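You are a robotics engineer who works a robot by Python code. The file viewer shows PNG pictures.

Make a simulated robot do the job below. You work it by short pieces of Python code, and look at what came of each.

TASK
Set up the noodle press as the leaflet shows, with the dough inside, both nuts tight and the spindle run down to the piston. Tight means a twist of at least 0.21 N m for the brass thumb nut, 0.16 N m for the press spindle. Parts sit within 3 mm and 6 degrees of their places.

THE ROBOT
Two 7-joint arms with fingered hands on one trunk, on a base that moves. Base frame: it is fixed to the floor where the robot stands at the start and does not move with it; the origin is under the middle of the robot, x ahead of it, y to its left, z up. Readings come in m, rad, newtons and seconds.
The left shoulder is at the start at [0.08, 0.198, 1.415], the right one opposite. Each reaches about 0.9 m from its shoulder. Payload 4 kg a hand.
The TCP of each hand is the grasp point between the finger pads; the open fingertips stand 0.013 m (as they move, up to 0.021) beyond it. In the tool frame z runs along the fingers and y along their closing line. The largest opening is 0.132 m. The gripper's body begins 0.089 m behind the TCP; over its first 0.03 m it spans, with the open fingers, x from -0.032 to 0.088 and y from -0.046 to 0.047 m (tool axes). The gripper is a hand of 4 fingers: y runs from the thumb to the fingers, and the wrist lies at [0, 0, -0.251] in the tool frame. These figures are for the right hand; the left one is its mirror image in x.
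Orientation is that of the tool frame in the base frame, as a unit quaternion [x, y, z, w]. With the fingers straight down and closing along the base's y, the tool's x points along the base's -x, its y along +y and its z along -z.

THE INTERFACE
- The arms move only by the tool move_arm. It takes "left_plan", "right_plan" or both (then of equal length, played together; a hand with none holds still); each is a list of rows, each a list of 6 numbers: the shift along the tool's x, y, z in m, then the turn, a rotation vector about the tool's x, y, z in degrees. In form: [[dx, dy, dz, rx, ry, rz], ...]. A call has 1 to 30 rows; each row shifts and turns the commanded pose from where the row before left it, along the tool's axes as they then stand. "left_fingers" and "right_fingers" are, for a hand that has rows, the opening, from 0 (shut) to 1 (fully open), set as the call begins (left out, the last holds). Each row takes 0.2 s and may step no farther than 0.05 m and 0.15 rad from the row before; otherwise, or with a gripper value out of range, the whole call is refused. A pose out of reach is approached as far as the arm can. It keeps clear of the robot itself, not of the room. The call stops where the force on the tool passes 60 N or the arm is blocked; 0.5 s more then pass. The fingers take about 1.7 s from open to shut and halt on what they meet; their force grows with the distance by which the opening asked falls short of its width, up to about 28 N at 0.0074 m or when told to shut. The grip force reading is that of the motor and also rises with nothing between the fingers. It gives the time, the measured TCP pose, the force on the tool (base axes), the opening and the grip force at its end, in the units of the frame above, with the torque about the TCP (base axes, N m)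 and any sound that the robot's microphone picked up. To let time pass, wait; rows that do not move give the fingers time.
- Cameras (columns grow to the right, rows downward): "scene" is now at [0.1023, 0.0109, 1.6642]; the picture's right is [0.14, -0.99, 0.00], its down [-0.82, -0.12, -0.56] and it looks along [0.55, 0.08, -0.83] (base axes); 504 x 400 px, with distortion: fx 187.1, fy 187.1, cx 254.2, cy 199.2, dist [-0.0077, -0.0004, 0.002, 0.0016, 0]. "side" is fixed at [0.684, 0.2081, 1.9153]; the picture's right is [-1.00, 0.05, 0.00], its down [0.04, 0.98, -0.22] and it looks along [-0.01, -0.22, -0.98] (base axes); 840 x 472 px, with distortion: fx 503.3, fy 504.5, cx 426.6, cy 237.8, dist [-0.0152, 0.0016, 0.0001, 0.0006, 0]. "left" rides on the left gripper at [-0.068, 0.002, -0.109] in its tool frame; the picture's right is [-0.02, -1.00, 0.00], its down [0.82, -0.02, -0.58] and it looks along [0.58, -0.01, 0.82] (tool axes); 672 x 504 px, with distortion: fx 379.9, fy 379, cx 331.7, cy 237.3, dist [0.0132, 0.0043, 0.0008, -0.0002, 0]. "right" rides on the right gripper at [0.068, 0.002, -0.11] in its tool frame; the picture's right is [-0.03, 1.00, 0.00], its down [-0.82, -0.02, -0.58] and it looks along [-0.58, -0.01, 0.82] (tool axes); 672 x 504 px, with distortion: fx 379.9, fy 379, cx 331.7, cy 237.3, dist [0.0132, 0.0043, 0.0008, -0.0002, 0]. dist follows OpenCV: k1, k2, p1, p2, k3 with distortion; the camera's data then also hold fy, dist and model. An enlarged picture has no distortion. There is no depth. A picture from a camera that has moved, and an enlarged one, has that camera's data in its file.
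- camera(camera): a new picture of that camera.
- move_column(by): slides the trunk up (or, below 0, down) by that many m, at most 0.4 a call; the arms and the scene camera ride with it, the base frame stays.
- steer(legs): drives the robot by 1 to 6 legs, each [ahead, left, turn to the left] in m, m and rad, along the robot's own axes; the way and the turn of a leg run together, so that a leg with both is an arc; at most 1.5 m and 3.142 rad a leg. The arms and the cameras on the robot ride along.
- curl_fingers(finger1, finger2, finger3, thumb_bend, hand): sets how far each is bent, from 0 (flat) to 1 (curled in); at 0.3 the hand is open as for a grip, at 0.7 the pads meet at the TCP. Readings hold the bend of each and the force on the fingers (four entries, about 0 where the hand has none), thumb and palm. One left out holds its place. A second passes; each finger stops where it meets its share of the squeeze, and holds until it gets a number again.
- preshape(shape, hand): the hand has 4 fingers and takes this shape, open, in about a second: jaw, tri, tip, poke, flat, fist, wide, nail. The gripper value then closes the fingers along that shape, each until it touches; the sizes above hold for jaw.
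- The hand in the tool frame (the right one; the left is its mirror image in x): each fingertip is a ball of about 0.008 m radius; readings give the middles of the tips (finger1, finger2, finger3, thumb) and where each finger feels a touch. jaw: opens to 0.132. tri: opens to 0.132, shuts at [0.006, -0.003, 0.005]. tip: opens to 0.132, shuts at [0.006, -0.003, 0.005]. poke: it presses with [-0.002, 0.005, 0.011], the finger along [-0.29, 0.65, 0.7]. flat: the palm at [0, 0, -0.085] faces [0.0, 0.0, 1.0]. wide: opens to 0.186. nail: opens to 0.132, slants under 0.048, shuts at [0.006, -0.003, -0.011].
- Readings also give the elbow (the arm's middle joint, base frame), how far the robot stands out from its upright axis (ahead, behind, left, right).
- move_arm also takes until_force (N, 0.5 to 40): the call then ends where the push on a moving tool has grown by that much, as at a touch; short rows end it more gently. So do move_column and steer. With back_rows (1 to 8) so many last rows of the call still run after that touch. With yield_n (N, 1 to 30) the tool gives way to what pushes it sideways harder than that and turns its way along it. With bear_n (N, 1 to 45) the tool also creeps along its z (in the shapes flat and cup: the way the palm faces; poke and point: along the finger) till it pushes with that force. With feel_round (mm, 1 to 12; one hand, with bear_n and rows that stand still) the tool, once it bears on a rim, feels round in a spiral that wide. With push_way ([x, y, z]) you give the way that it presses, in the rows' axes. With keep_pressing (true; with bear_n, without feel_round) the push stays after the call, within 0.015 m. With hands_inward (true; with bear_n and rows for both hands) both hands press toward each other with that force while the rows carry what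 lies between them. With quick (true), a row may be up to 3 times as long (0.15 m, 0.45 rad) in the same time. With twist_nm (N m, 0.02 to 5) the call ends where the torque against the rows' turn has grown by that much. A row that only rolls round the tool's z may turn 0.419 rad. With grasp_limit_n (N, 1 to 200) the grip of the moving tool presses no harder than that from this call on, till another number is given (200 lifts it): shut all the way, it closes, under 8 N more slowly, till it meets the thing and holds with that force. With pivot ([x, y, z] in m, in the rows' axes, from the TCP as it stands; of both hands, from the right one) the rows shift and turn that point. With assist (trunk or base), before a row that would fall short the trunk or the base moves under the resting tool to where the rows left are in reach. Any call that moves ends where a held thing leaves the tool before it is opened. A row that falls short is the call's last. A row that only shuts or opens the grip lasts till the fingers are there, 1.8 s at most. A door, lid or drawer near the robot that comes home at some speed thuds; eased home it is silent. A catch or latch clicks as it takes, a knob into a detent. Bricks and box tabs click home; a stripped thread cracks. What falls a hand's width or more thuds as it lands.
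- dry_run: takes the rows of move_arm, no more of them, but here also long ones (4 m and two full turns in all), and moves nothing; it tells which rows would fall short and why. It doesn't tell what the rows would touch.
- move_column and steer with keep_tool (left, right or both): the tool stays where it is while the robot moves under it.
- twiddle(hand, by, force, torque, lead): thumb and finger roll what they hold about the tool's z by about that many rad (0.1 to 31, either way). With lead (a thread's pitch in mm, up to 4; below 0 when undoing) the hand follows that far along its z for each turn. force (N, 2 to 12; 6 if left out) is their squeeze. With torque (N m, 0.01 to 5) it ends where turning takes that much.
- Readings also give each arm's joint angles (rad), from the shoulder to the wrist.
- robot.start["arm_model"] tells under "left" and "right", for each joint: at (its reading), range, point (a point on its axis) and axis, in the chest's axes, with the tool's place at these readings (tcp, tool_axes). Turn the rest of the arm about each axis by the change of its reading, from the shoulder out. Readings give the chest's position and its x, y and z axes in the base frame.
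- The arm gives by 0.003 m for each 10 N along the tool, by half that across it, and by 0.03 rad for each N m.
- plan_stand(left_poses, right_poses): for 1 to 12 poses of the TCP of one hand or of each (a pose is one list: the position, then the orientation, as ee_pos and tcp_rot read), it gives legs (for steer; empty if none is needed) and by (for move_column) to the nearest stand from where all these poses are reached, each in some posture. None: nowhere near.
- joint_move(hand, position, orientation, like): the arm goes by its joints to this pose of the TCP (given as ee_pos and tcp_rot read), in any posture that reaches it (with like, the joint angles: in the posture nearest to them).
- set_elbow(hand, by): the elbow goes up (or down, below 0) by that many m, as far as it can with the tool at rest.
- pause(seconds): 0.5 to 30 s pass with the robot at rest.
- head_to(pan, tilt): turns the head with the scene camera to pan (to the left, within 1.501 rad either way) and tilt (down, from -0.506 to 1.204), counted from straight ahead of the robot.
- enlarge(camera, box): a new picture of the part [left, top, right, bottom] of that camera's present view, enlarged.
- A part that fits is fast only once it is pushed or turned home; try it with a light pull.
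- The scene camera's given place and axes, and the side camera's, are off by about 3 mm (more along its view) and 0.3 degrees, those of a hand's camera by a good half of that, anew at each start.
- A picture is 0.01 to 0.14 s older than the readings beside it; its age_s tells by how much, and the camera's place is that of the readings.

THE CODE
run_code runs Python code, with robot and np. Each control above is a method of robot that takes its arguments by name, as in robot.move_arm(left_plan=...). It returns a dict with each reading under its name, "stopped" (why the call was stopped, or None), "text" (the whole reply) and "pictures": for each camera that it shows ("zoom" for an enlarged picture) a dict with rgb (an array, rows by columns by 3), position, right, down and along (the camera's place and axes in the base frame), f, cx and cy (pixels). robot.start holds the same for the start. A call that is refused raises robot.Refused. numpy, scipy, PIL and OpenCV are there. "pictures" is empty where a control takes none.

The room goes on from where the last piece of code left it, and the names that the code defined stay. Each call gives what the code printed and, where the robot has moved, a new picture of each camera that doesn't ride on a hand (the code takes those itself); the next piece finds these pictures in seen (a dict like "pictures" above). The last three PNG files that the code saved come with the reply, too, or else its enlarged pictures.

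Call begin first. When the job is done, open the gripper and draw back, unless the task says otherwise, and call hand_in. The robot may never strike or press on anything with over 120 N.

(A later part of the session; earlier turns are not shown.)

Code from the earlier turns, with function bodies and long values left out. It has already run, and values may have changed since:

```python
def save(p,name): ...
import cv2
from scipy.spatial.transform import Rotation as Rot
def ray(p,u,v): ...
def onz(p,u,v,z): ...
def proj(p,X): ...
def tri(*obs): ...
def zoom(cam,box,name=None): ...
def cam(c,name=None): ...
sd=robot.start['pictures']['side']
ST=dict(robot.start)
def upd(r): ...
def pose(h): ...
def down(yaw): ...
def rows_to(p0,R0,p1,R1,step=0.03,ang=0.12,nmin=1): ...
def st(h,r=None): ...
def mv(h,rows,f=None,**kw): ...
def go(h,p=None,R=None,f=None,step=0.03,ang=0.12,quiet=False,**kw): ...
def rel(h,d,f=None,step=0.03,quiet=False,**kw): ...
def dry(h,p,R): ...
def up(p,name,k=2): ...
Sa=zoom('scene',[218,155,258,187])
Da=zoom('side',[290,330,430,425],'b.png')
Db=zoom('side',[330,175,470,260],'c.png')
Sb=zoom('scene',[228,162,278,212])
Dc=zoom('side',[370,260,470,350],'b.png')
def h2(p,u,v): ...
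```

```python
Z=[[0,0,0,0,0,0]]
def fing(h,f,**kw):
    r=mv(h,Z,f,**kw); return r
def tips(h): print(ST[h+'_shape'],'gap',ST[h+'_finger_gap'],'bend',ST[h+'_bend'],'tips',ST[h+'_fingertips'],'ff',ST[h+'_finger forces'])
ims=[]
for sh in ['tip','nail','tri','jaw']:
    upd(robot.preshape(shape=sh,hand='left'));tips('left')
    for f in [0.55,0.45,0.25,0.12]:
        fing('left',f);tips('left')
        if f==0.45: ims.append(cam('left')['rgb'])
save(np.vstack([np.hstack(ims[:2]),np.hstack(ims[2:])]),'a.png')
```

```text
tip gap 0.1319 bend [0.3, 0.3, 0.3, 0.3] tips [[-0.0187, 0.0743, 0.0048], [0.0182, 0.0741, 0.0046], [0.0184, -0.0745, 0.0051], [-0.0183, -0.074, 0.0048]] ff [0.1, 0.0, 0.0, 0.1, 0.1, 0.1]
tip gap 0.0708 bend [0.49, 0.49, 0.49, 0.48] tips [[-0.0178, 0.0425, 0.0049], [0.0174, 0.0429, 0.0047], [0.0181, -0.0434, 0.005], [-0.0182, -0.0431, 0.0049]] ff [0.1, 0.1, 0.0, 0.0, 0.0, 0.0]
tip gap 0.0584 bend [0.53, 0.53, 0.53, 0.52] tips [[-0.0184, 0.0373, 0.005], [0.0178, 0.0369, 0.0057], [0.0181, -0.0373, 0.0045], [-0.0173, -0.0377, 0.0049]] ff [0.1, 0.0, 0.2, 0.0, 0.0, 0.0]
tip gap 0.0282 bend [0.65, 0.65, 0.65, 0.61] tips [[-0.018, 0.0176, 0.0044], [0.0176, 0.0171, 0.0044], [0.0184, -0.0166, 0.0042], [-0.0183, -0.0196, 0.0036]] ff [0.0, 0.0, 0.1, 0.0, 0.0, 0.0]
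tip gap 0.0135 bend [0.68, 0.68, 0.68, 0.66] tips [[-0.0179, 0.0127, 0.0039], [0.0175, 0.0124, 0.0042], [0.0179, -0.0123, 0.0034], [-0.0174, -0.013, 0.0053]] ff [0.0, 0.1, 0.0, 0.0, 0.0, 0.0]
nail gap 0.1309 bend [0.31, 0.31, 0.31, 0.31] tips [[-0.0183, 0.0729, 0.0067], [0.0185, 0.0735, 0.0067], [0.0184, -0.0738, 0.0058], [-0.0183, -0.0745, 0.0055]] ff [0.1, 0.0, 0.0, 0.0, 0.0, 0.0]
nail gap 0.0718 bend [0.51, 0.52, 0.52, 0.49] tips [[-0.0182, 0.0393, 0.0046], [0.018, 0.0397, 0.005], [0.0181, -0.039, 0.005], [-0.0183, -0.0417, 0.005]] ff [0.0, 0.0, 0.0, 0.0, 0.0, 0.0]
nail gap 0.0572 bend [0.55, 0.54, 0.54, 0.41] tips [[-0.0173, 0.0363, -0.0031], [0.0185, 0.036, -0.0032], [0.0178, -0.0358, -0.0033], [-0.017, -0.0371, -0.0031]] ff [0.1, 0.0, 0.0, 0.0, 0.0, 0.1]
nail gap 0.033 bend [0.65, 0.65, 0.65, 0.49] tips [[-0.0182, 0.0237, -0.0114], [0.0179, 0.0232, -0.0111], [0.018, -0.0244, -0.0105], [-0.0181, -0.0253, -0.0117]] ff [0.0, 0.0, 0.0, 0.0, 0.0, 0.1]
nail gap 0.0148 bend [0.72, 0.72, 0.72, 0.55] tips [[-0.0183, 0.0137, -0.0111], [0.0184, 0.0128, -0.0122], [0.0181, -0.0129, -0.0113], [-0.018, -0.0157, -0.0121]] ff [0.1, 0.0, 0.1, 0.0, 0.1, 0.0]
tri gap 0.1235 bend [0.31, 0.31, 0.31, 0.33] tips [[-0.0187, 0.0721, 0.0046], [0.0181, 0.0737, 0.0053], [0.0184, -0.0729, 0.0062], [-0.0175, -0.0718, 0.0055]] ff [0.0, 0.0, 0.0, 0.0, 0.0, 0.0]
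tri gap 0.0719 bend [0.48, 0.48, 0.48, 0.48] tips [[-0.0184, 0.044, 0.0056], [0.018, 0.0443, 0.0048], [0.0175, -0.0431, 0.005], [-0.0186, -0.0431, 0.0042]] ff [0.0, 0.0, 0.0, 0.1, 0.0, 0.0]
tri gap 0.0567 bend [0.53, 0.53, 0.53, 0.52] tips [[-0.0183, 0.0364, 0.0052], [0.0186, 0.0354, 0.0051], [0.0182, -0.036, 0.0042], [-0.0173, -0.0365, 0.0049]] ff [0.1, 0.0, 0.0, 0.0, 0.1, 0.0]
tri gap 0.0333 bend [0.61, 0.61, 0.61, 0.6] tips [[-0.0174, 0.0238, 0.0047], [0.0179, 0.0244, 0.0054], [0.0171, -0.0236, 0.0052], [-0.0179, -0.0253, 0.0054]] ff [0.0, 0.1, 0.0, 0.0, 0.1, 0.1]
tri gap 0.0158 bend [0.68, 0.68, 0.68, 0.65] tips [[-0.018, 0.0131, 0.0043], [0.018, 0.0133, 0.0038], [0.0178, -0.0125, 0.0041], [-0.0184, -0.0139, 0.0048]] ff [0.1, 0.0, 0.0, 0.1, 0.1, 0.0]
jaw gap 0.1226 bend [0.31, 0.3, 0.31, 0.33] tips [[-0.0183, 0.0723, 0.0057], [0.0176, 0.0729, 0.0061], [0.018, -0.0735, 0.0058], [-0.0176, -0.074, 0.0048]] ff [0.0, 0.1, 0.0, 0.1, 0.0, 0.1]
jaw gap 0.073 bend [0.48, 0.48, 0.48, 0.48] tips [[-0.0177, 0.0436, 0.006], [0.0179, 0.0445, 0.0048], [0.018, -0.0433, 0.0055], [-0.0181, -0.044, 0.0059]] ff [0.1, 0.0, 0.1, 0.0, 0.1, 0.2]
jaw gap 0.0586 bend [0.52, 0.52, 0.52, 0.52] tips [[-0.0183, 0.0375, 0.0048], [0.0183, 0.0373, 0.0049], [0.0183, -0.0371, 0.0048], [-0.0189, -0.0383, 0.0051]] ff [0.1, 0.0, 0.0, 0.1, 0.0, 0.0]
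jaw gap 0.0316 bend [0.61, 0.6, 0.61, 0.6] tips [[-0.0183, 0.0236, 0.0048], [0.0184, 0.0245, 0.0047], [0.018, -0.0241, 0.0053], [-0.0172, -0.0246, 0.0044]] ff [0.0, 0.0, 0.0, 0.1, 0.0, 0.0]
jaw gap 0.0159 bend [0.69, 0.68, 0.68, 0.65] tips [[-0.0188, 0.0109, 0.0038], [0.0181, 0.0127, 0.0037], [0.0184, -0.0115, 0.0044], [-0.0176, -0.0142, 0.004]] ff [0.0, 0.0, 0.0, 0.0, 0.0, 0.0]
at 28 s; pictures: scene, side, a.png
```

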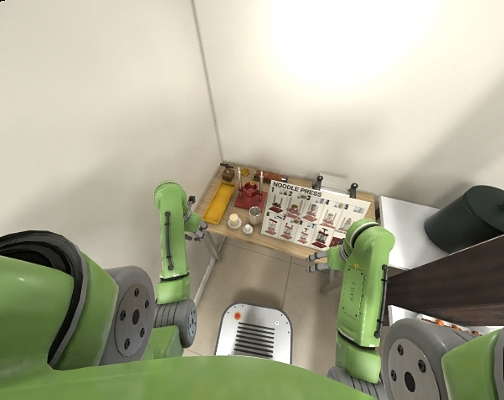

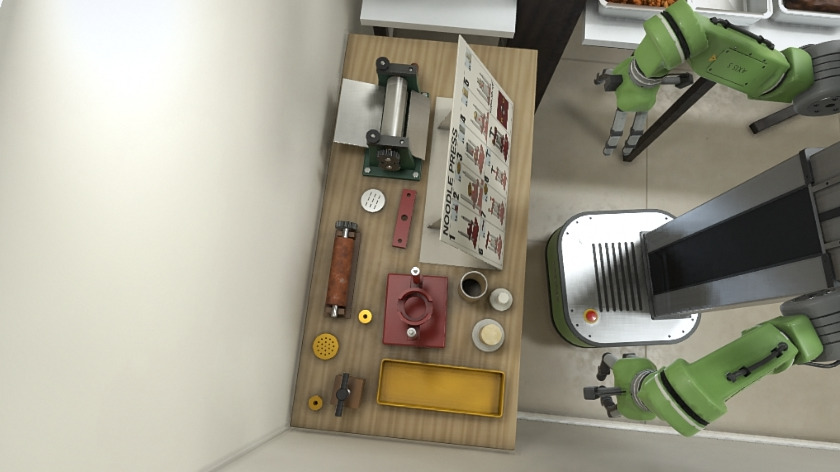

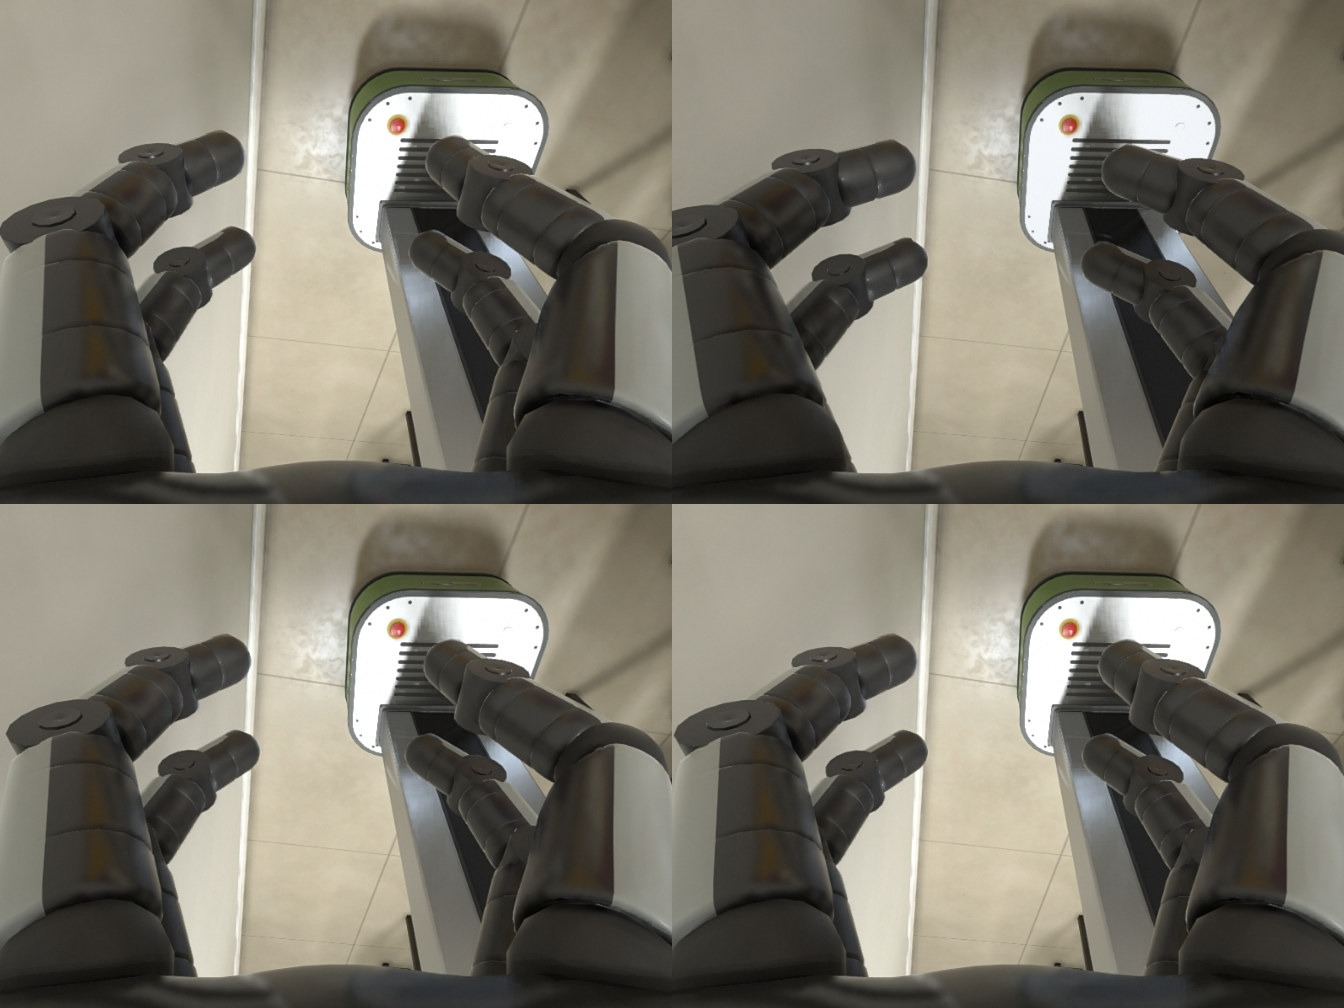

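```python
AM=robot.start['arm_model']
def fk(h,q,chest=None,cax=None):
    m=AM[h];P=np.array(m['point']);A=np.array(m['axis']);A=A/np.linalg.norm(A,axis=1)[:,None]
    R=np.eye(3);t=np.zeros(3);pts=[];axs=[]
    for i in range(7):
        pts.append(R@P[i]+t);axs.append(R@A[i])
        Ri=Rot.from_rotvec(A[i]*(q[i]-m['at'][i])).as_matrix()
        t=t+R@(P[i]-Ri@P[i]);R=R@Ri
    tcp=R@np.array(m['tcp'])+t;T=R@np.array(m['tool_axes']).T
    c=np.array(ST['chest position'] if chest is None else chest);C=np.array(ST['chest axes']).T if cax is None else cax
    return C@tcp+c,C@T,np.array(pts)@C.T+c,np.array(axs)@C.T
for h in ['left','right']:
    a=fk(h,ST[h+'_joint angles']);print(a[0],ST[h+'_ee_pos']);print(a[2])
sc=robot.start['pictures']['scene']
o,d=ray(sc,199,40);print('corner dir',o,d)
o2,d2=ray(sd,205,468);print(o2,d2)
s=np.linalg.solve(np.array([d[:2],-d2[:2]]).T,(o2-o)[:2]);print('room corner',o+s[0]*d,o2+s[1]*d2)
print('leaflet top right',tri((sc,371,202),(sd,460,35)))
print('leaflet bottom left',tri((sc,261,233),(sd,502,269)))
print('leaflet bottom right',tri((sc,343,255),(sd,513,100)))
print('left wall floor',onz(sd,520,413,0.08),onz(sd,780,437,0.08))
print('panel',onz(sd,535,110,0),onz(sc,341,294,0), tri((sc,341,294),(sd,535,110)))
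print('shelf',onz(sd,584,42,0.8),onz(sd,780,60,0.8),tri((sc,390,305),(sd,584,42)))
for uv in [(504,240),(504,340),(420,268),(420,313)]:
    o,d=ray(sc,*uv);print(uv,d, np.degrees(np.arctan2(d[1],d[0])))
up(zoom('scene',[170,220,400,400]),'a.png')
```

```text
[0.3599 0.2808 1.0004] [0.3616, 0.2821, 0.9996]
[[ 0.0786  0.1968  1.523 ]
 [ 0.0786  0.1968  1.4229]
 [-0.02    0.1674  1.2902]
 [ 0.0804  0.1975  1.1542]
 [ 0.1798  0.2271  1.1633]
 [ 0.3597  0.2807  1.2518]
 [ 0.3598  0.2808  1.1818]]
[ 0.3038 -0.2208  1.0161] [0.3061, -0.2211, 1.0161]
[[ 0.0786 -0.1983  1.5229]
 [ 0.0786 -0.1982  1.4228]
 [-0.0609 -0.1843  1.3304]
 [ 0.0123 -0.1916  1.1751]
 [ 0.1156 -0.2017  1.1823]
 [ 0.3039 -0.2205  1.2674]
 [ 0.3039 -0.2206  1.1974]]
corner dir [0.1023 0.0109 1.6642] [ 0.8996  0.3534 -0.2566]
[0.684  0.2081 1.9153] [ 0.3823  0.1787 -0.9066]
room corner [1.1041 0.4044 1.3785] [1.1041 0.4044 0.9191]
leaflet top right (array([ 0.5888, -0.4044,  1.0179]), [0.0014, 0.0014])
leaflet bottom left (array([0.5012, 0.0338, 0.7592]), [0.0012, 0.0012])
leaflet bottom right (array([ 0.4421, -0.3766,  0.7715]), [0.006, 0.006])
left wall floor [0.37   0.4393 0.08  ] [-0.5235  0.5629  0.08  ]
panel [ 0.1922 -0.7332  0.    ] [ 0.4082 -0.646   0.    ] (array([ 0.3202, -0.4655,  0.5051]), [0.0179, 0.0179])
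shelf [ 0.2583 -0.5179  0.8   ] [-0.224  -0.4483  0.8   ] (array([ 0.2511, -0.5315,  0.7818]), [0.0015, 0.0015])
(504, 240) [ 0.3358 -0.7561 -0.5617] -66.05431020891996
(504, 340) [ 0.0673 -0.7304 -0.6797] -84.73300924256493
(420, 268) [ 0.2732 -0.6075 -0.7459] -65.78145606500036
(420, 313) [ 0.1231 -0.5931 -0.7957] -78.27845631617515
at 28 s; pictures: a.png
```

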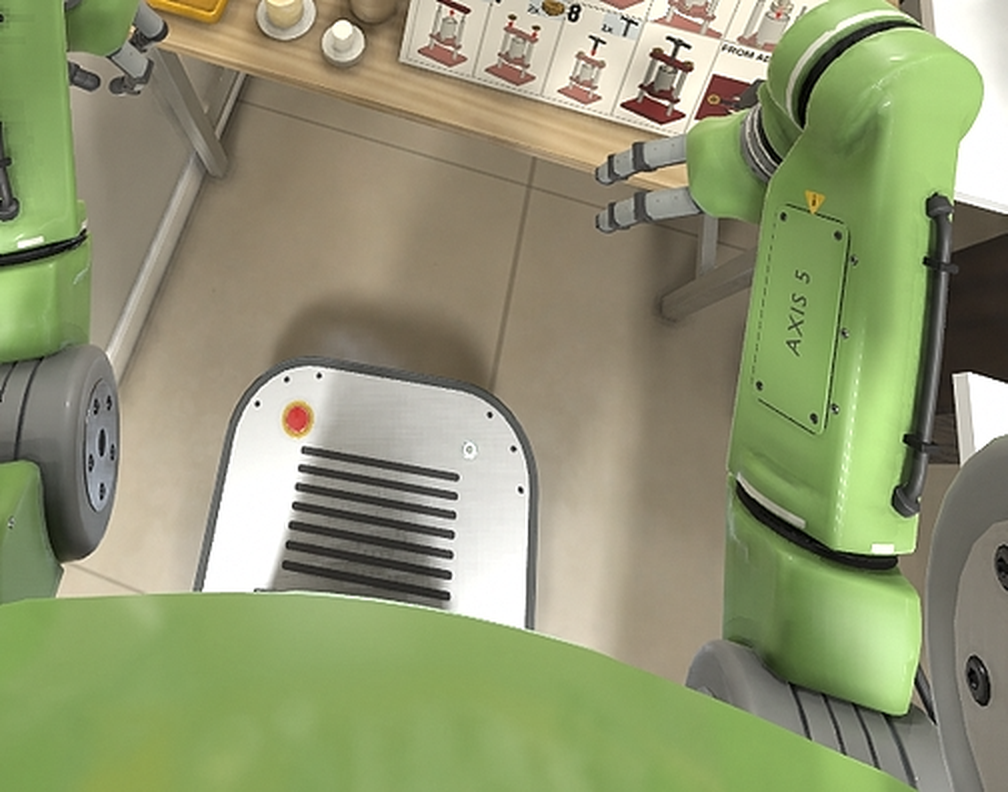

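```python
from scipy.optimize import least_squares
def chest_of(x,y,hd,z): return np.array([x,y,z]),Rot.from_euler('z',hd,degrees=True).as_matrix()
def ik(h,p,R,base=None,q0=None,w=0.002):
    c,C=(None,None) if base is None else chest_of(*base)
    q0=np.array(ST[h+'_joint angles'] if q0 is None else q0,float);rg=np.array(AM[h]['range'])
    def f(q):
        t,T,_,_=fk(h,q,c,C)
        return np.r_[t-p,0.3*(Rot.from_matrix(T)*R.inv()).as_rotvec(),w*(q-q0)]
    s=least_squares(f,np.clip(q0,rg[:,0]+1e-3,rg[:,1]-1e-3),bounds=(rg[:,0],rg[:,1]))
    t,T,P,A=fk(h,s.x,c,C)
    return s.x,np.linalg.norm(s.fun[:6]),P,A
def rep(h,p,R,base,q0=None):
    out=[]
    for q7 in (-2,0,2):
      for sg in (1,-1):
        q=np.array([0,0.5,0.3,0.5,-sg*1.0,sg*1.5,q7])
        q,e,P,A=ik(h,np.array(p),R,base,q,1e-4)
        if e<0.002 and not any(abs(q[4:]-o[4:]).max()<0.5 for o in out):
            out.append(q);fa=P[5]-P[4]
            print('  ',q.round(2),'forearm pitch %.0f'%np.degrees(np.arcsin(-fa[2]/np.linalg.norm(fa))),'J6 axis',A[5].round(2))
    if not out: print('   none')
for base in [(0.30,0.0,-25,1.36),(0.33,0.0,-25,1.40)]:
    print(base)
    for n,p,yaw in [('die',[0.91,0.19,0.773],114),('die',[0.91,0.19,0.773],-90),('seat',[0.705,0.119,0.865],114),('seat',[0.705,0.119,0.865],54),('nut2',[0.931,0.311,0.773],-98),('bar',[0.7225,-0.095,0.773],77),('bar',[0.7225,-0.095,0.773],-103),('barrel',[0.578,0.078,0.84],135),('piston',[0.51,0.105,0.80],135),('top',[0.705,0.119,1.05],90)]:
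        print(n,yaw);rep('left',p,down(yaw),base)
```

```text
(0.3, 0.0, -25, 1.36)
die 114
   [ 0.53  0.15  0.49  0.85  0.57 -1.81 -2.25] forearm pitch 4 J6 axis [-0.39 -0.77  0.5 ]
die -90
   [ 0.53  0.07  0.8   0.52  0.51 -1.67  0.41] forearm pitch 10 J6 axis [-0.34 -0.79  0.5 ]
seat 114
   [ 0.33 -0.75  0.9   1.67  0.84 -2.29 -1.78] forearm pitch -14 J6 axis [-0.7  -0.51  0.5 ]
seat 54
   [ 0.33 -0.7   0.82  1.72  0.86 -2.33 -2.8 ] forearm pitch -16 J6 axis [-0.71 -0.49  0.5 ]
nut2 -98
   [ 0.77  0.37  0.56  0.4   0.47 -1.58 -0.  ] forearm pitch 14 J6 axis [-0.12 -0.86  0.5 ]
bar 77
   [-0.29 -0.25  0.64  1.2   0.63 -1.93 -2.01] forearm pitch -1 J6 axis [-0.85 -0.18  0.5 ]
bar -103
   [-0.3  -0.41  1.04  0.84  0.55 -1.77  1.05] forearm pitch 6 J6 axis [-0.83 -0.25  0.5 ]
barrel 135
   [-0.06 -0.88  0.45  2.14  0.73 -2.11 -1.13] forearm pitch -8 J6 axis [-0.81 -0.29  0.5 ]
piston 135
   [-0.19 -1.03  0.29  2.19  0.54 -1.74 -1.19] forearm pitch 7 J6 axis [-0.8  -0.34  0.5 ]
top 90
   none
(0.33, 0.0, -25, 1.4)
die 114
   [ 0.54  0.09  0.44  0.88  0.52 -1.7  -2.31] forearm pitch 9 J6 axis [-0.35 -0.79  0.5 ]
die -90
   [ 0.54  0.01  0.71  0.61  0.47 -1.6   0.37] forearm pitch 13 J6 axis [-0.31 -0.81  0.5 ]
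seat 114
   [ 0.32 -0.76  0.72  1.74  0.73 -2.12 -1.88] forearm pitch -8 J6 axis [-0.65 -0.57  0.5 ]
seat 54
   [ 0.32 -0.71  0.64  1.8   0.75 -2.15 -2.9 ] forearm pitch -9 J6 axis [-0.66 -0.56  0.5 ]
nut2 -98
   [ 0.79  0.3   0.51  0.46  0.44 -1.51 -0.06] forearm pitch 17 J6 axis [-0.07 -0.86  0.5 ]
bar 77
   [-0.35 -0.29  0.6   1.16  0.55 -1.77 -2.03] forearm pitch 6 J6 axis [-0.84 -0.2   0.5 ]
bar -103
   [-0.35 -0.44  0.99  0.81  0.49 -1.62  1.05] forearm pitch 12 J6 axis [-0.83 -0.25  0.5 ]
barrel 135
   [-0.19 -0.92  0.38  2.08  0.6  -1.87 -1.13] forearm pitch 2 J6 axis [-0.81 -0.3   0.5 ]
piston 135
   [-0.58 -1.01  0.22  2.09  0.46 -1.55 -0.89] forearm pitch 15 J6 axis [-0.86 -0.09  0.5 ]
top 90
   none
at 28 s; pictures: none, as the robot has not moved
```

```python
c,C=chest_of(0,0,0,1.431)
res={}
for q2 in np.arange(-1.15,1.5,0.03):
  for q3 in np.arange(-0.45,1.66,0.15):
    for q4 in np.arange(0.04,2.5,0.15):
        pass
# planar model
_,_,P0,_=fk('left',[0,0,0,0,0,0,0],c,C);print(P0)
def planar(q2,q3,q4):
    v=[(P0[i+1]-P0[i])[[0,2]] for i in (1,2,3,4)]
    rot=lambda a,v:np.stack([np.cos(a)*v[0]-np.sin(a)*v[1],np.sin(a)*v[0]+np.cos(a)*v[1]],-1)
    f=rot(q2+q3+q4,v[3])
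    return rot(q2,v[0])+rot(q2+q3,v[1])+rot(q2+q3+q4,v[2])+f,np.degrees(np.arctan2(-f[...,1],f[...,0]))
g=np.meshgrid(np.arange(-1.15,1.5,0.02),np.arange(-0.45,1.66,0.03),np.arange(0.04,2.5,0.03),indexing='ij')
W,pit=planar(*g)
for dz in (0.41,0.39):
  for hd in np.arange(0.1,0.56,0.04):
    m=(abs(W[...,0]-hd)<0.006)&(abs(W[...,1]+dz)<0.004)
    if m.any():
        i=np.argmax(np.where(m,pit,-99));print(dz,round(hd,2),'max pitch %.0f'%pit.flat[i],[round(x.flat[i],2) for x in g],'min %.0f'%pit[m].min())
def overlay(p,name,hs=('left','right'),k=1):
    im=p['rgb'].copy()
    for h in hs:
        t,T,P,A=fk(h,ST[h+'_joint angles']);pts=np.vstack([P[1:],t])
        ok=((pts-p['position'])@p['along'])>0.05
        uv=proj(p,pts)
        for i in range(len(pts)-1):
            if ok[i] and ok[i+1]: cv2.line(im,tuple(int(x) for x in uv[i]),tuple(int(x) for x in uv[i+1]),(255,0,0),1)
        for i in (3,4,5):
            if ok[i]: cv2.circle(im,tuple(int(x) for x in uv[i]),int(0.05*p['f']/((pts[i]-p['position'])@p['along'])),(0,0,255),1)
    up(im,name,k)
overlay(zoom('side',[570,290,840,460]),'a.png')
overlay(zoom('scene',[110,160,280,340]),'b.png',k=2)
overlay(zoom('side',[570,0,840,160]),'c.png')
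```

```text
[[0.0783 0.1969 1.5314]
 [0.0784 0.1969 1.4313]
 [0.0786 0.197  1.2634]
 [0.1148 0.1971 1.0955]
 [0.0788 0.1972 0.9978]
 [0.079  0.1972 0.7903]
 [0.0791 0.1973 0.7203]]
0.41 0.1 max pitch 27 [np.float64(-1.13), np.float64(0.87), np.float64(1.36)] min 16
0.41 0.14 max pitch 28 [np.float64(-1.15), np.float64(1.17), np.float64(1.06)] min 13
0.41 0.18 max pitch 37 [np.float64(-1.13), np.float64(1.65), np.float64(0.4)] min 10
0.41 0.22 max pitch 37 [np.float64(-0.97), np.float64(1.65), np.float64(0.25)] min 7
0.41 0.26 max pitch 37 [np.float64(-0.77), np.float64(1.65), np.float64(0.04)] min 6
0.41 0.3 max pitch 34 [np.float64(-0.59), np.float64(1.5), np.float64(0.07)] min 6
0.41 0.34 max pitch 31 [np.float64(-0.37), np.float64(1.35), np.float64(0.04)] min 6
0.41 0.38 max pitch 30 [np.float64(-0.17), np.float64(1.17), np.float64(0.04)] min 8
0.41 0.42 max pitch 30 [np.float64(0.07), np.float64(0.93), np.float64(0.04)] min 10
0.41 0.46 max pitch 31 [np.float64(0.35), np.float64(0.63), np.float64(0.04)] min 15
0.41 0.5 max pitch 41 [np.float64(0.97), np.float64(-0.15), np.float64(0.04)] min 25
0.39 0.1 max pitch 23 [np.float64(-1.15), np.float64(0.84), np.float64(1.48)] min 13
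0.39 0.14 max pitch 23 [np.float64(-1.15), np.float64(1.08), np.float64(1.24)] min 9
0.39 0.18 max pitch 27 [np.float64(-1.13), np.float64(1.41), np.float64(0.82)] min 6
0.39 0.22 max pitch 32 [np.float64(-1.07), np.float64(1.65), np.float64(0.43)] min 4
0.39 0.26 max pitch 31 [np.float64(-0.85), np.float64(1.65), np.float64(0.22)] min 3
0.39 0.3 max pitch 32 [np.float64(-0.65), np.float64(1.62), np.float64(0.04)] min 2
0.39 0.34 max pitch 29 [np.float64(-0.45), np.float64(1.44), np.float64(0.07)] min 2
0.39 0.38 max pitch 28 [np.float64(-0.25), np.float64(1.29), np.float64(0.04)] min 4
0.39 0.42 max pitch 27 [np.float64(0.03), np.float64(1.02), np.float64(0.04)] min 6
0.39 0.46 max pitch 29 [np.float64(0.31), np.float64(0.72), np.float64(0.04)] min 10
0.39 0.5 max pitch 44 [np.float64(1.19), np.float64(-0.42), np.float64(0.04)] min 17
at 28 s; pictures: a.png, b.png, c.png
```

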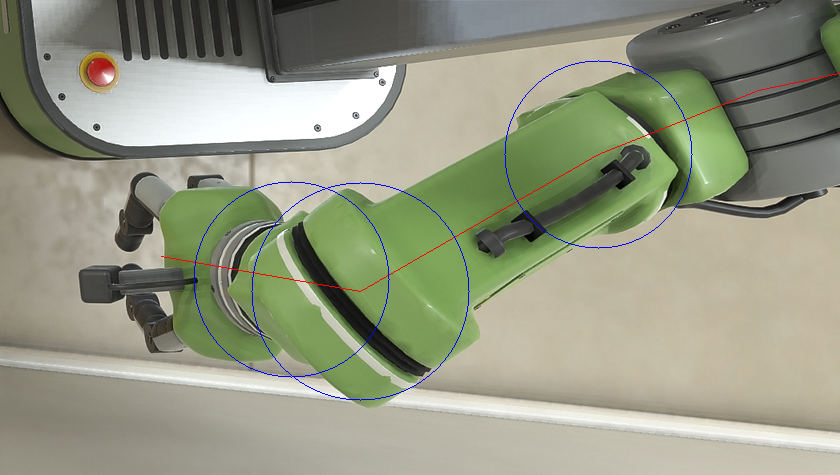

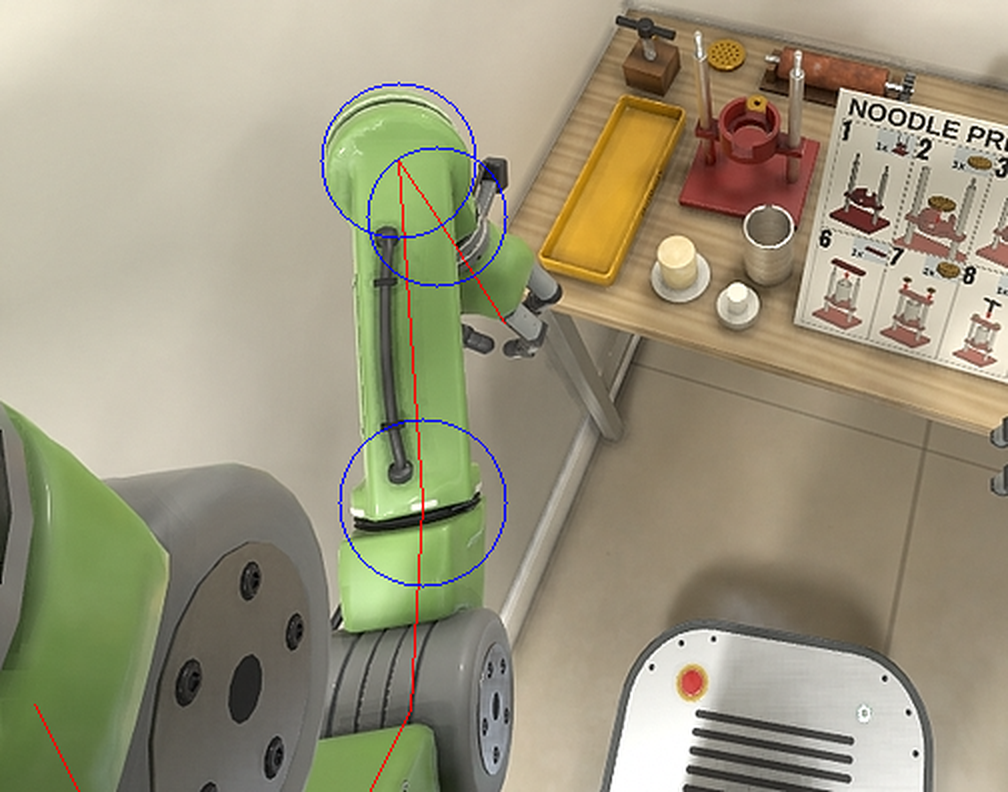

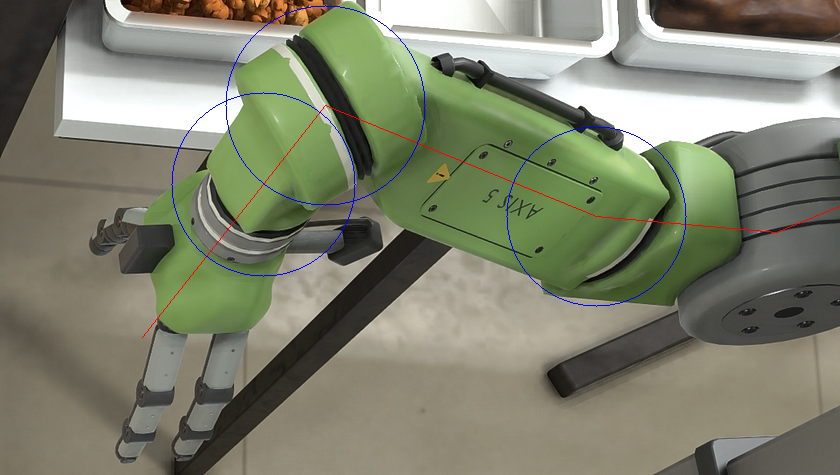

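```python
def fwd(roll=0,pitch=0,yaw=0): # fingers forward; pitch>0 = down
    return Rot.from_euler('z',yaw,degrees=True)*Rot.from_euler('y',pitch-90,degrees=True)*down(0)*Rot.from_euler('z',roll,degrees=True)
dry('left',[0.62,0.24,1.30],fwd())
dry('right',[0.55,-0.2,1.35],fwd())
```

```text
every row is in reach
left fingertips at the last pose, as now bent (base frame): [[0.623, 0.251, 1.319], [0.623, 0.252, 1.283], [0.623, 0.227, 1.283], [0.623, 0.225, 1.319]]
every row is in reach
right fingertips at the last pose, as now bent (base frame): [[0.556, -0.127, 1.331], [0.556, -0.127, 1.367], [0.555, -0.275, 1.367], [0.555, -0.275, 1.331]]
at 28 s; pictures: scene, side
```

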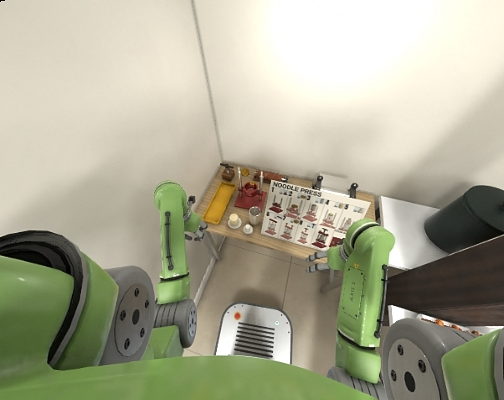

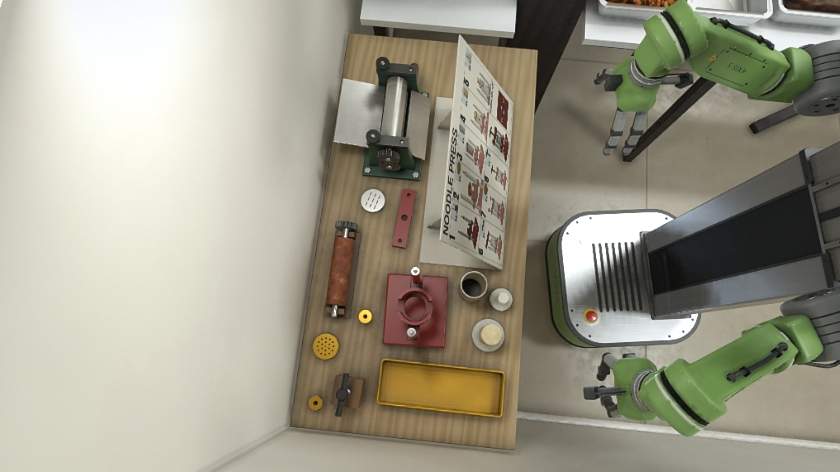

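```python
go('right',[0.55,-0.2,1.35],fwd())
go('left',[0.62,0.24,1.30],fwd(),f=0.45)
print(ST['left_joint angles'],ST['right_joint angles'])
def zoomat(c,X,half,name=None,k=1,asp=None):
    p=cam(c);u,v=proj(p,X);H,W=p['rgb'].shape[:2]
    hw=half*p['f']/((np.array(X)-p['position'])@p['along']);hh=hw*H/W
    z=zoom(c,[max(0,u-hw),max(0,v-hh),min(W,u+hw),min(H,v+hh)])
    if name: up(z,name,k)
    return z
def grid(p,h,plane,name,off=0,k=2):
    t,R=pose(h);im=cv2.resize(p['rgb'],None,fx=k,fy=k,interpolation=cv2.INTER_CUBIC)
    for a in np.arange(-0.1,0.101,0.02):
        for z in np.arange(-0.26,0.03,0.02):
            X=t+R.apply([off,a,z] if plane=='yz' else [a,off,z]);uv=(proj(p,X)+.5)*k
            cv2.circle(im,(int(uv[0]),int(uv[1])),3 if abs(a)>1e-6 and abs(z)>1e-6 else 5,(255,0,0),-1)
    save(im,name)
t,R=pose('left');p=zoomat('side',t+R.apply([0,0,-0.11]),0.19);grid(p,'left','yz','a.png',off=-0.018)
go('left',None,fwd(roll=-90))
t,R=pose('left');p=zoomat('side',t+R.apply([0,0,-0.11]),0.19);grid(p,'left','xz','b.png')
print(ST['left_joint angles'])
```

```text
right t 30.9 p [ 0.5521 -0.2     1.3482] yaw -0.0 z [1. 0. 0.] F [0.1, -0.1, 1.2] M [0.0, -0.04, 0.0] gap 0.1317 grip 0.1 stop None
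left t 35.0 p [0.6189 0.2388 1.3021] yaw 0.2 z [1.    0.004 0.006] F [-0.5, 0.7, -0.2] M [-0.02, -0.02, 0.01] gap 0.0581 grip 0.1 stop None
[0.145, -0.284, 0.648, 1.988, 0.443, -0.915, 1.665] [0.012, -0.241, 0.492, 2.375, 2.812, 1.244, 1.223]
left t 38.6 p [0.6185 0.241  1.3014] yaw 0.5 z [ 1.    -0.009 -0.001] F [-0.3, 0.3, -0.5] M [0.02, 0.02, 0.01] gap 0.0583 grip 0.2 stop None
[0.157, -0.618, 1.126, 1.66, 0.473, -0.717, 3.009]
at 39 s; pictures: scene, side, a.png, b.png
```

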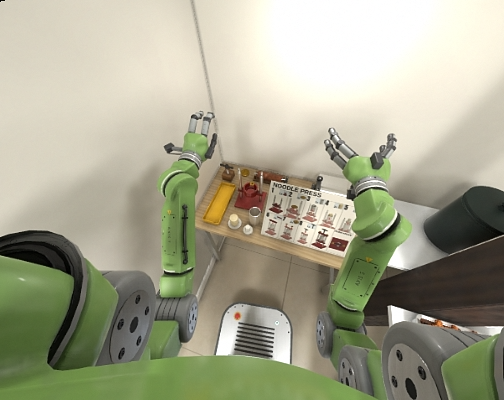

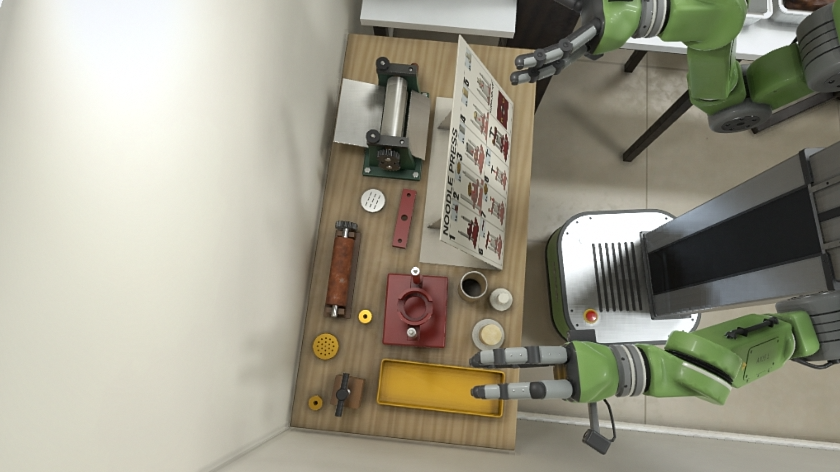

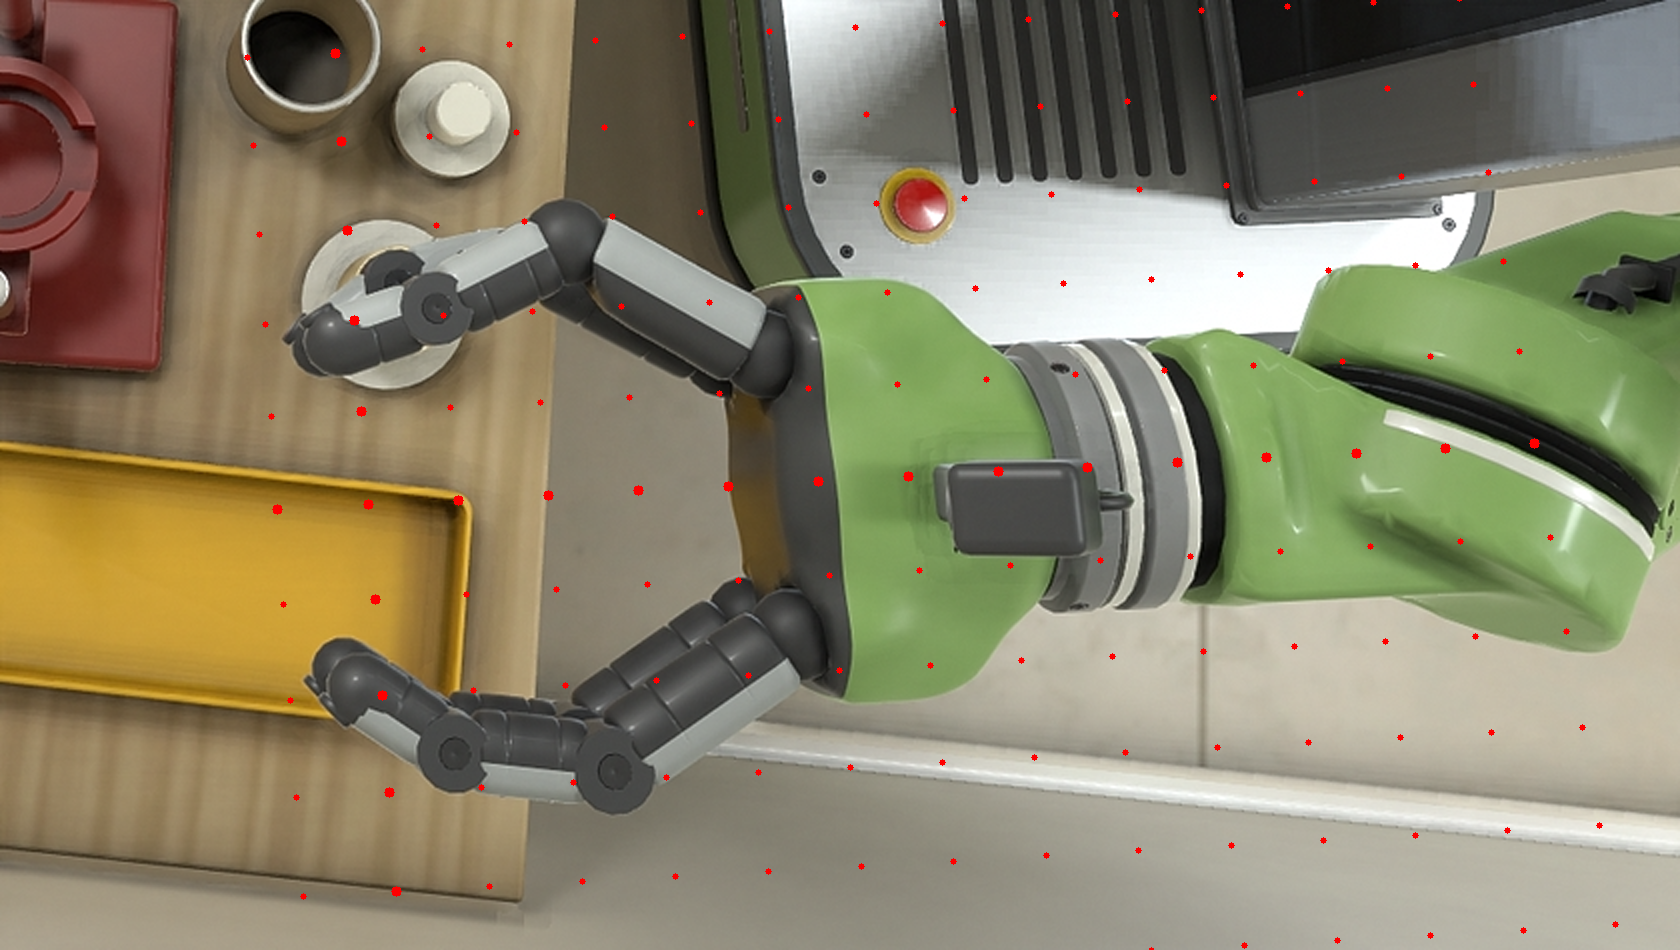

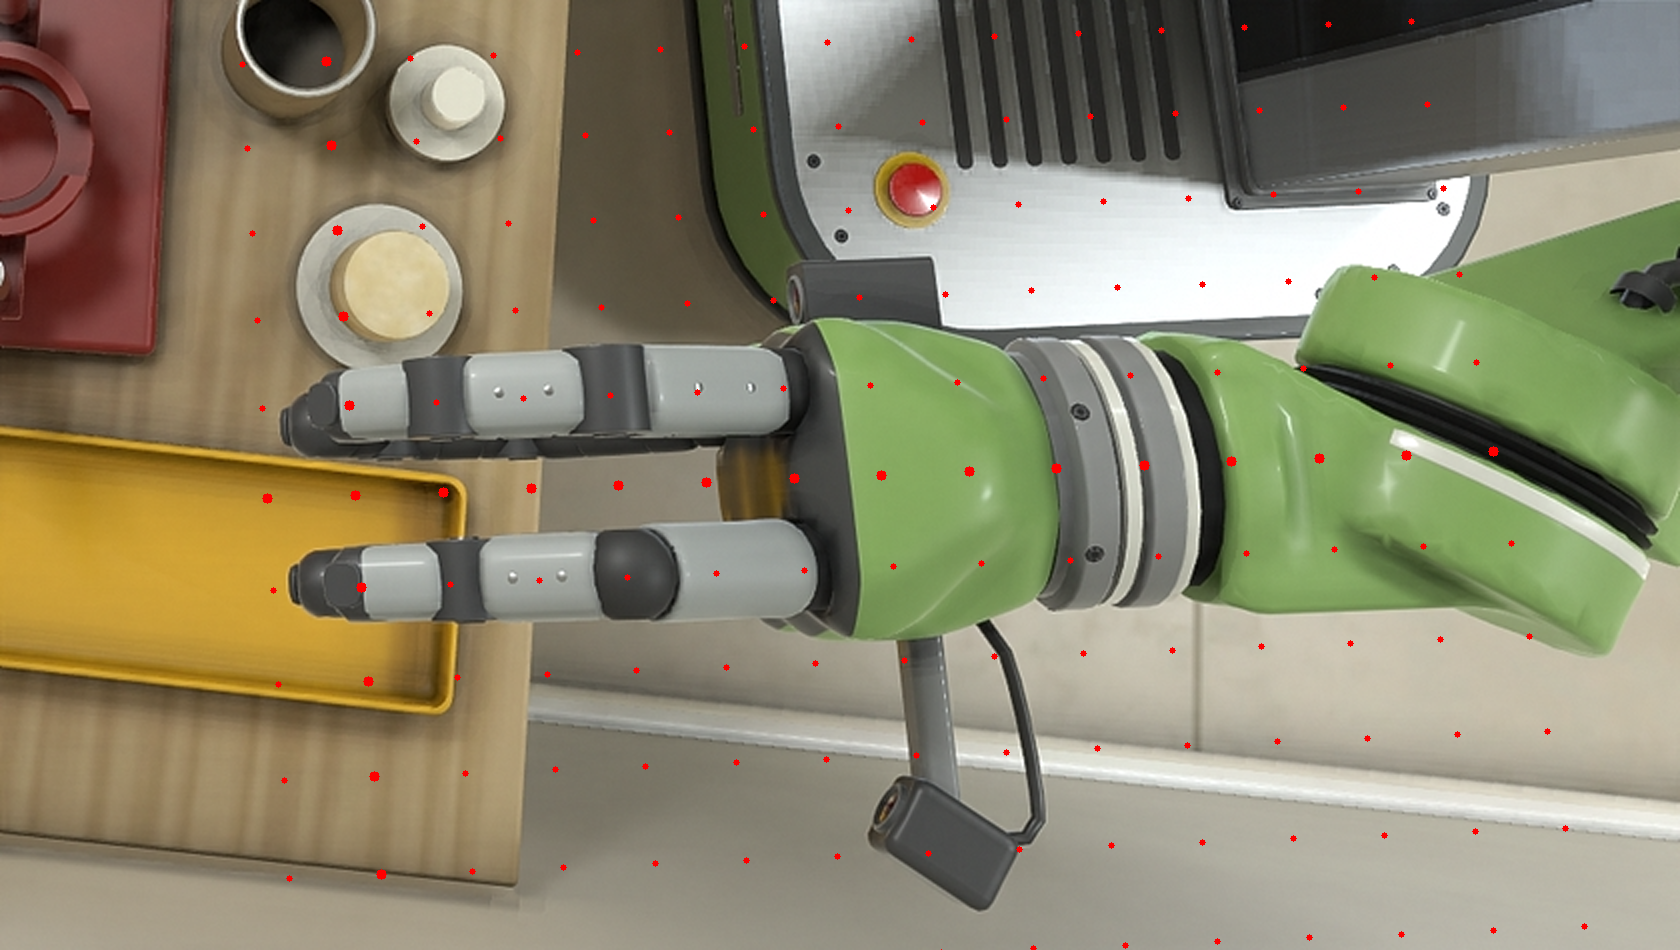

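```python
def seg(a,b,n=25): return np.linspace(np.array(a,float),np.array(b,float),n)
LT0,LT1,LB0,LB1=np.array([0.652,0.014,1.021]),np.array([0.5888,-0.4044,1.019]),np.array([0.5012,0.0338,0.76]),np.array([0.440,-0.385,0.76])
ENV={'postL':(seg([0.711,0.1755,0.77],[0.711,0.1755,0.984],60),0.008),'postR':(seg([0.699,0.0636,0.77],[0.699,0.0636,0.984],60),0.008),
 'studL':(seg([0.711,0.1755,0.984],[0.711,0.1755,1.016]),0.004),'studR':(seg([0.699,0.0636,0.984],[0.699,0.0636,1.016]),0.004),
 'leaflet':(np.vstack([seg(LT0+(LB0-LT0)*s,LT1+(LB1-LT1)*s,70) for s in np.linspace(0,1,25)]),0.003),
 'handle':(seg([0.850,0.25,0.861],[0.866,0.328,0.861]),0.008),'hub':(seg([0.858,0.287,0.80],[0.858,0.287,0.86]),0.014)}
def sd_seg(X,a,b):
    d=b-a;s=np.clip((X-a)@d/max(d@d,1e-12),0,1);return np.linalg.norm(X-a-s[:,None]*d,axis=1)
def body(h,q,c=None,C=None,kn=0.058):
    t,T,P,A=fk(h,q,c,C);s=1 if h=='right' else -1
    L=lambda x,y,z:t+T@np.array([s*x,y,z])
    B={'upper':(P[2],P[3],0.06),'elbow':(P[3],P[4],0.055),'fore':(P[4],P[5],0.048),'wrist':(P[5],P[5],0.056),'neck':(P[5],L(0,0,-0.14),0.033),
       'palm':(L(0,-0.016,-0.112),L(0,0.016,-0.112),0.034),'cam':(L(0.07,0.002,-0.112),L(0.085,0.002,-0.135),0.012),'brk':(L(0.03,0,-0.122),L(0.07,0,-0.122),0.007),'box':(L(-0.04,0,-0.1),L(-0.04,0,-0.135),0.011)}
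    for x in (-0.018,0.018):
        for y in (-1,1):
            B['f%+d%+d'%(np.sign(x),y)]=(L(x,y*0.033,-0.095),L(x,y*kn,-0.055),0.0095)
            B['g%+d%+d'%(np.sign(x),y)]=(L(x,y*kn,-0.055),L(x,y*(kn-0.008),-0.018),0.009)
    return B
nb=np.array([np.cos(np.radians(-7.9)),np.sin(np.radians(-7.9)),0]);nl=np.array([-nb[1],nb[0],0]);CORN=np.array([1.003,0.366,0])
def clear(h,q=None,base=None,kn=0.058,top=4,pr=True):
    q=ST[h+'_joint angles'] if q is None else q
    c,C=(None,None) if base is None else chest_of(*base)
    out=[]
    for n,(a,b,r) in body(h,q,c,C,kn).items():
        for e,(X,re) in ENV.items(): out.append((round(float(sd_seg(X,a,b).min()-r-re),3),n,e))
        out.append((round(float(min((CORN-a)@nb,(CORN-b)@nb)-r),3),n,'backwall'));out.append((round(float(min((CORN-a)@nl,(CORN-b)@nl)-r),3),n,'leftwall'))
    out.sort()
    if pr:
        _,_,P,_=fk(h,q,c,C);fa=P[5]-P[4]
        print('  q',np.round(q,2),'pitch %.0f'%np.degrees(np.arcsin(-fa[2]/np.linalg.norm(fa))),'chest z',ST['chest position'][2],out[:top])
    return out[0][0]
up(zoom('scene',[305,222,360,262]),'a.png')
dry('right',[0.38,-0.24,1.56],fwd(pitch=-65))
go('right',[0.38,-0.24,1.56],fwd(pitch=-65),f=0.3)
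go('left',None,fwd(roll=0));go('left',None,fwd(roll=90));go('left',None,fwd(roll=180))
go('left',[0.52,0.2,1.13],fwd(roll=180,pitch=45))
clear('left');clear('right')
```

```text
right hand would fall short: row 1, 2, 3, 4 (row 1: joint 4, 5 at its end (1 is at the shoulder); short by 0.034 m and 0.14 rad; another posture of the arm reaches the last pose; with assist the robot looks for a place from which the rows are in reach)
right fingertips at the last pose, as now bent (base frame): [[0.397, -0.165, 1.557], [0.365, -0.165, 1.572], [0.365, -0.313, 1.572], [0.397, -0.313, 1.557]]
right t 40.6 p [ 0.527  -0.2034  1.3792] yaw -0.7 z [ 0.99  -0.013  0.142] F [0.5, -0.4, -0.4] M [-0.03, 0.0, 0.01] gap 0.0455 grip 11.2 stop None
left t 43.6 p [0.6182 0.2415 1.3007] yaw 0.2 z [ 1.     0.004 -0.008] F [0.2, 0.4, -0.3] M [0.0, -0.01, 0.0] gap 0.0583 grip 0.1 stop None
left t 46.9 p [0.6179 0.2424 1.3014] yaw 116.6 z [ 1.    -0.     0.008] F [-0.1, -0.7, 0.2] M [0.01, 0.01, -0.03] gap 0.0583 grip 0.1 stop None
left t 50.2 p [0.6182 0.2422 1.3015] yaw 179.7 z [ 1.    -0.006 -0.003] F [0.2, 0.2, -0.6] M [0.01, 0.01, -0.04] gap 0.0583 grip 0.1 stop None
left t 52.0 p [0.5189 0.196  1.1312] yaw -179.6 z [ 0.707  0.    -0.707] F [-0.1, -0.6, -0.2] M [0.02, -0.01, 0.0] gap 0.0583 grip 0.0 stop None
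  q [-0.   -0.58  0.98  1.88  0.56 -1.81 -0.99] pitch -41 chest z 1.4163 [(0.172, 'f-1-1', 'leftwall'), (0.172, 'g-1-1', 'leftwall'), (0.176, 'f+1-1', 'leftwall'), (0.176, 'g+1-1', 'leftwall')]
  q [ 0.01 -0.18  0.29  2.55  2.84  1.11  1.28] pitch -63 chest z 1.4163 [(0.318, 'cam', 'leaflet'), (0.329, 'brk', 'leaflet'), (0.341, 'g+1-1', 'leaflet'), (0.345, 'g+1+1', 'leaflet')]
at 52 s; pictures: scene, side, a.png
```

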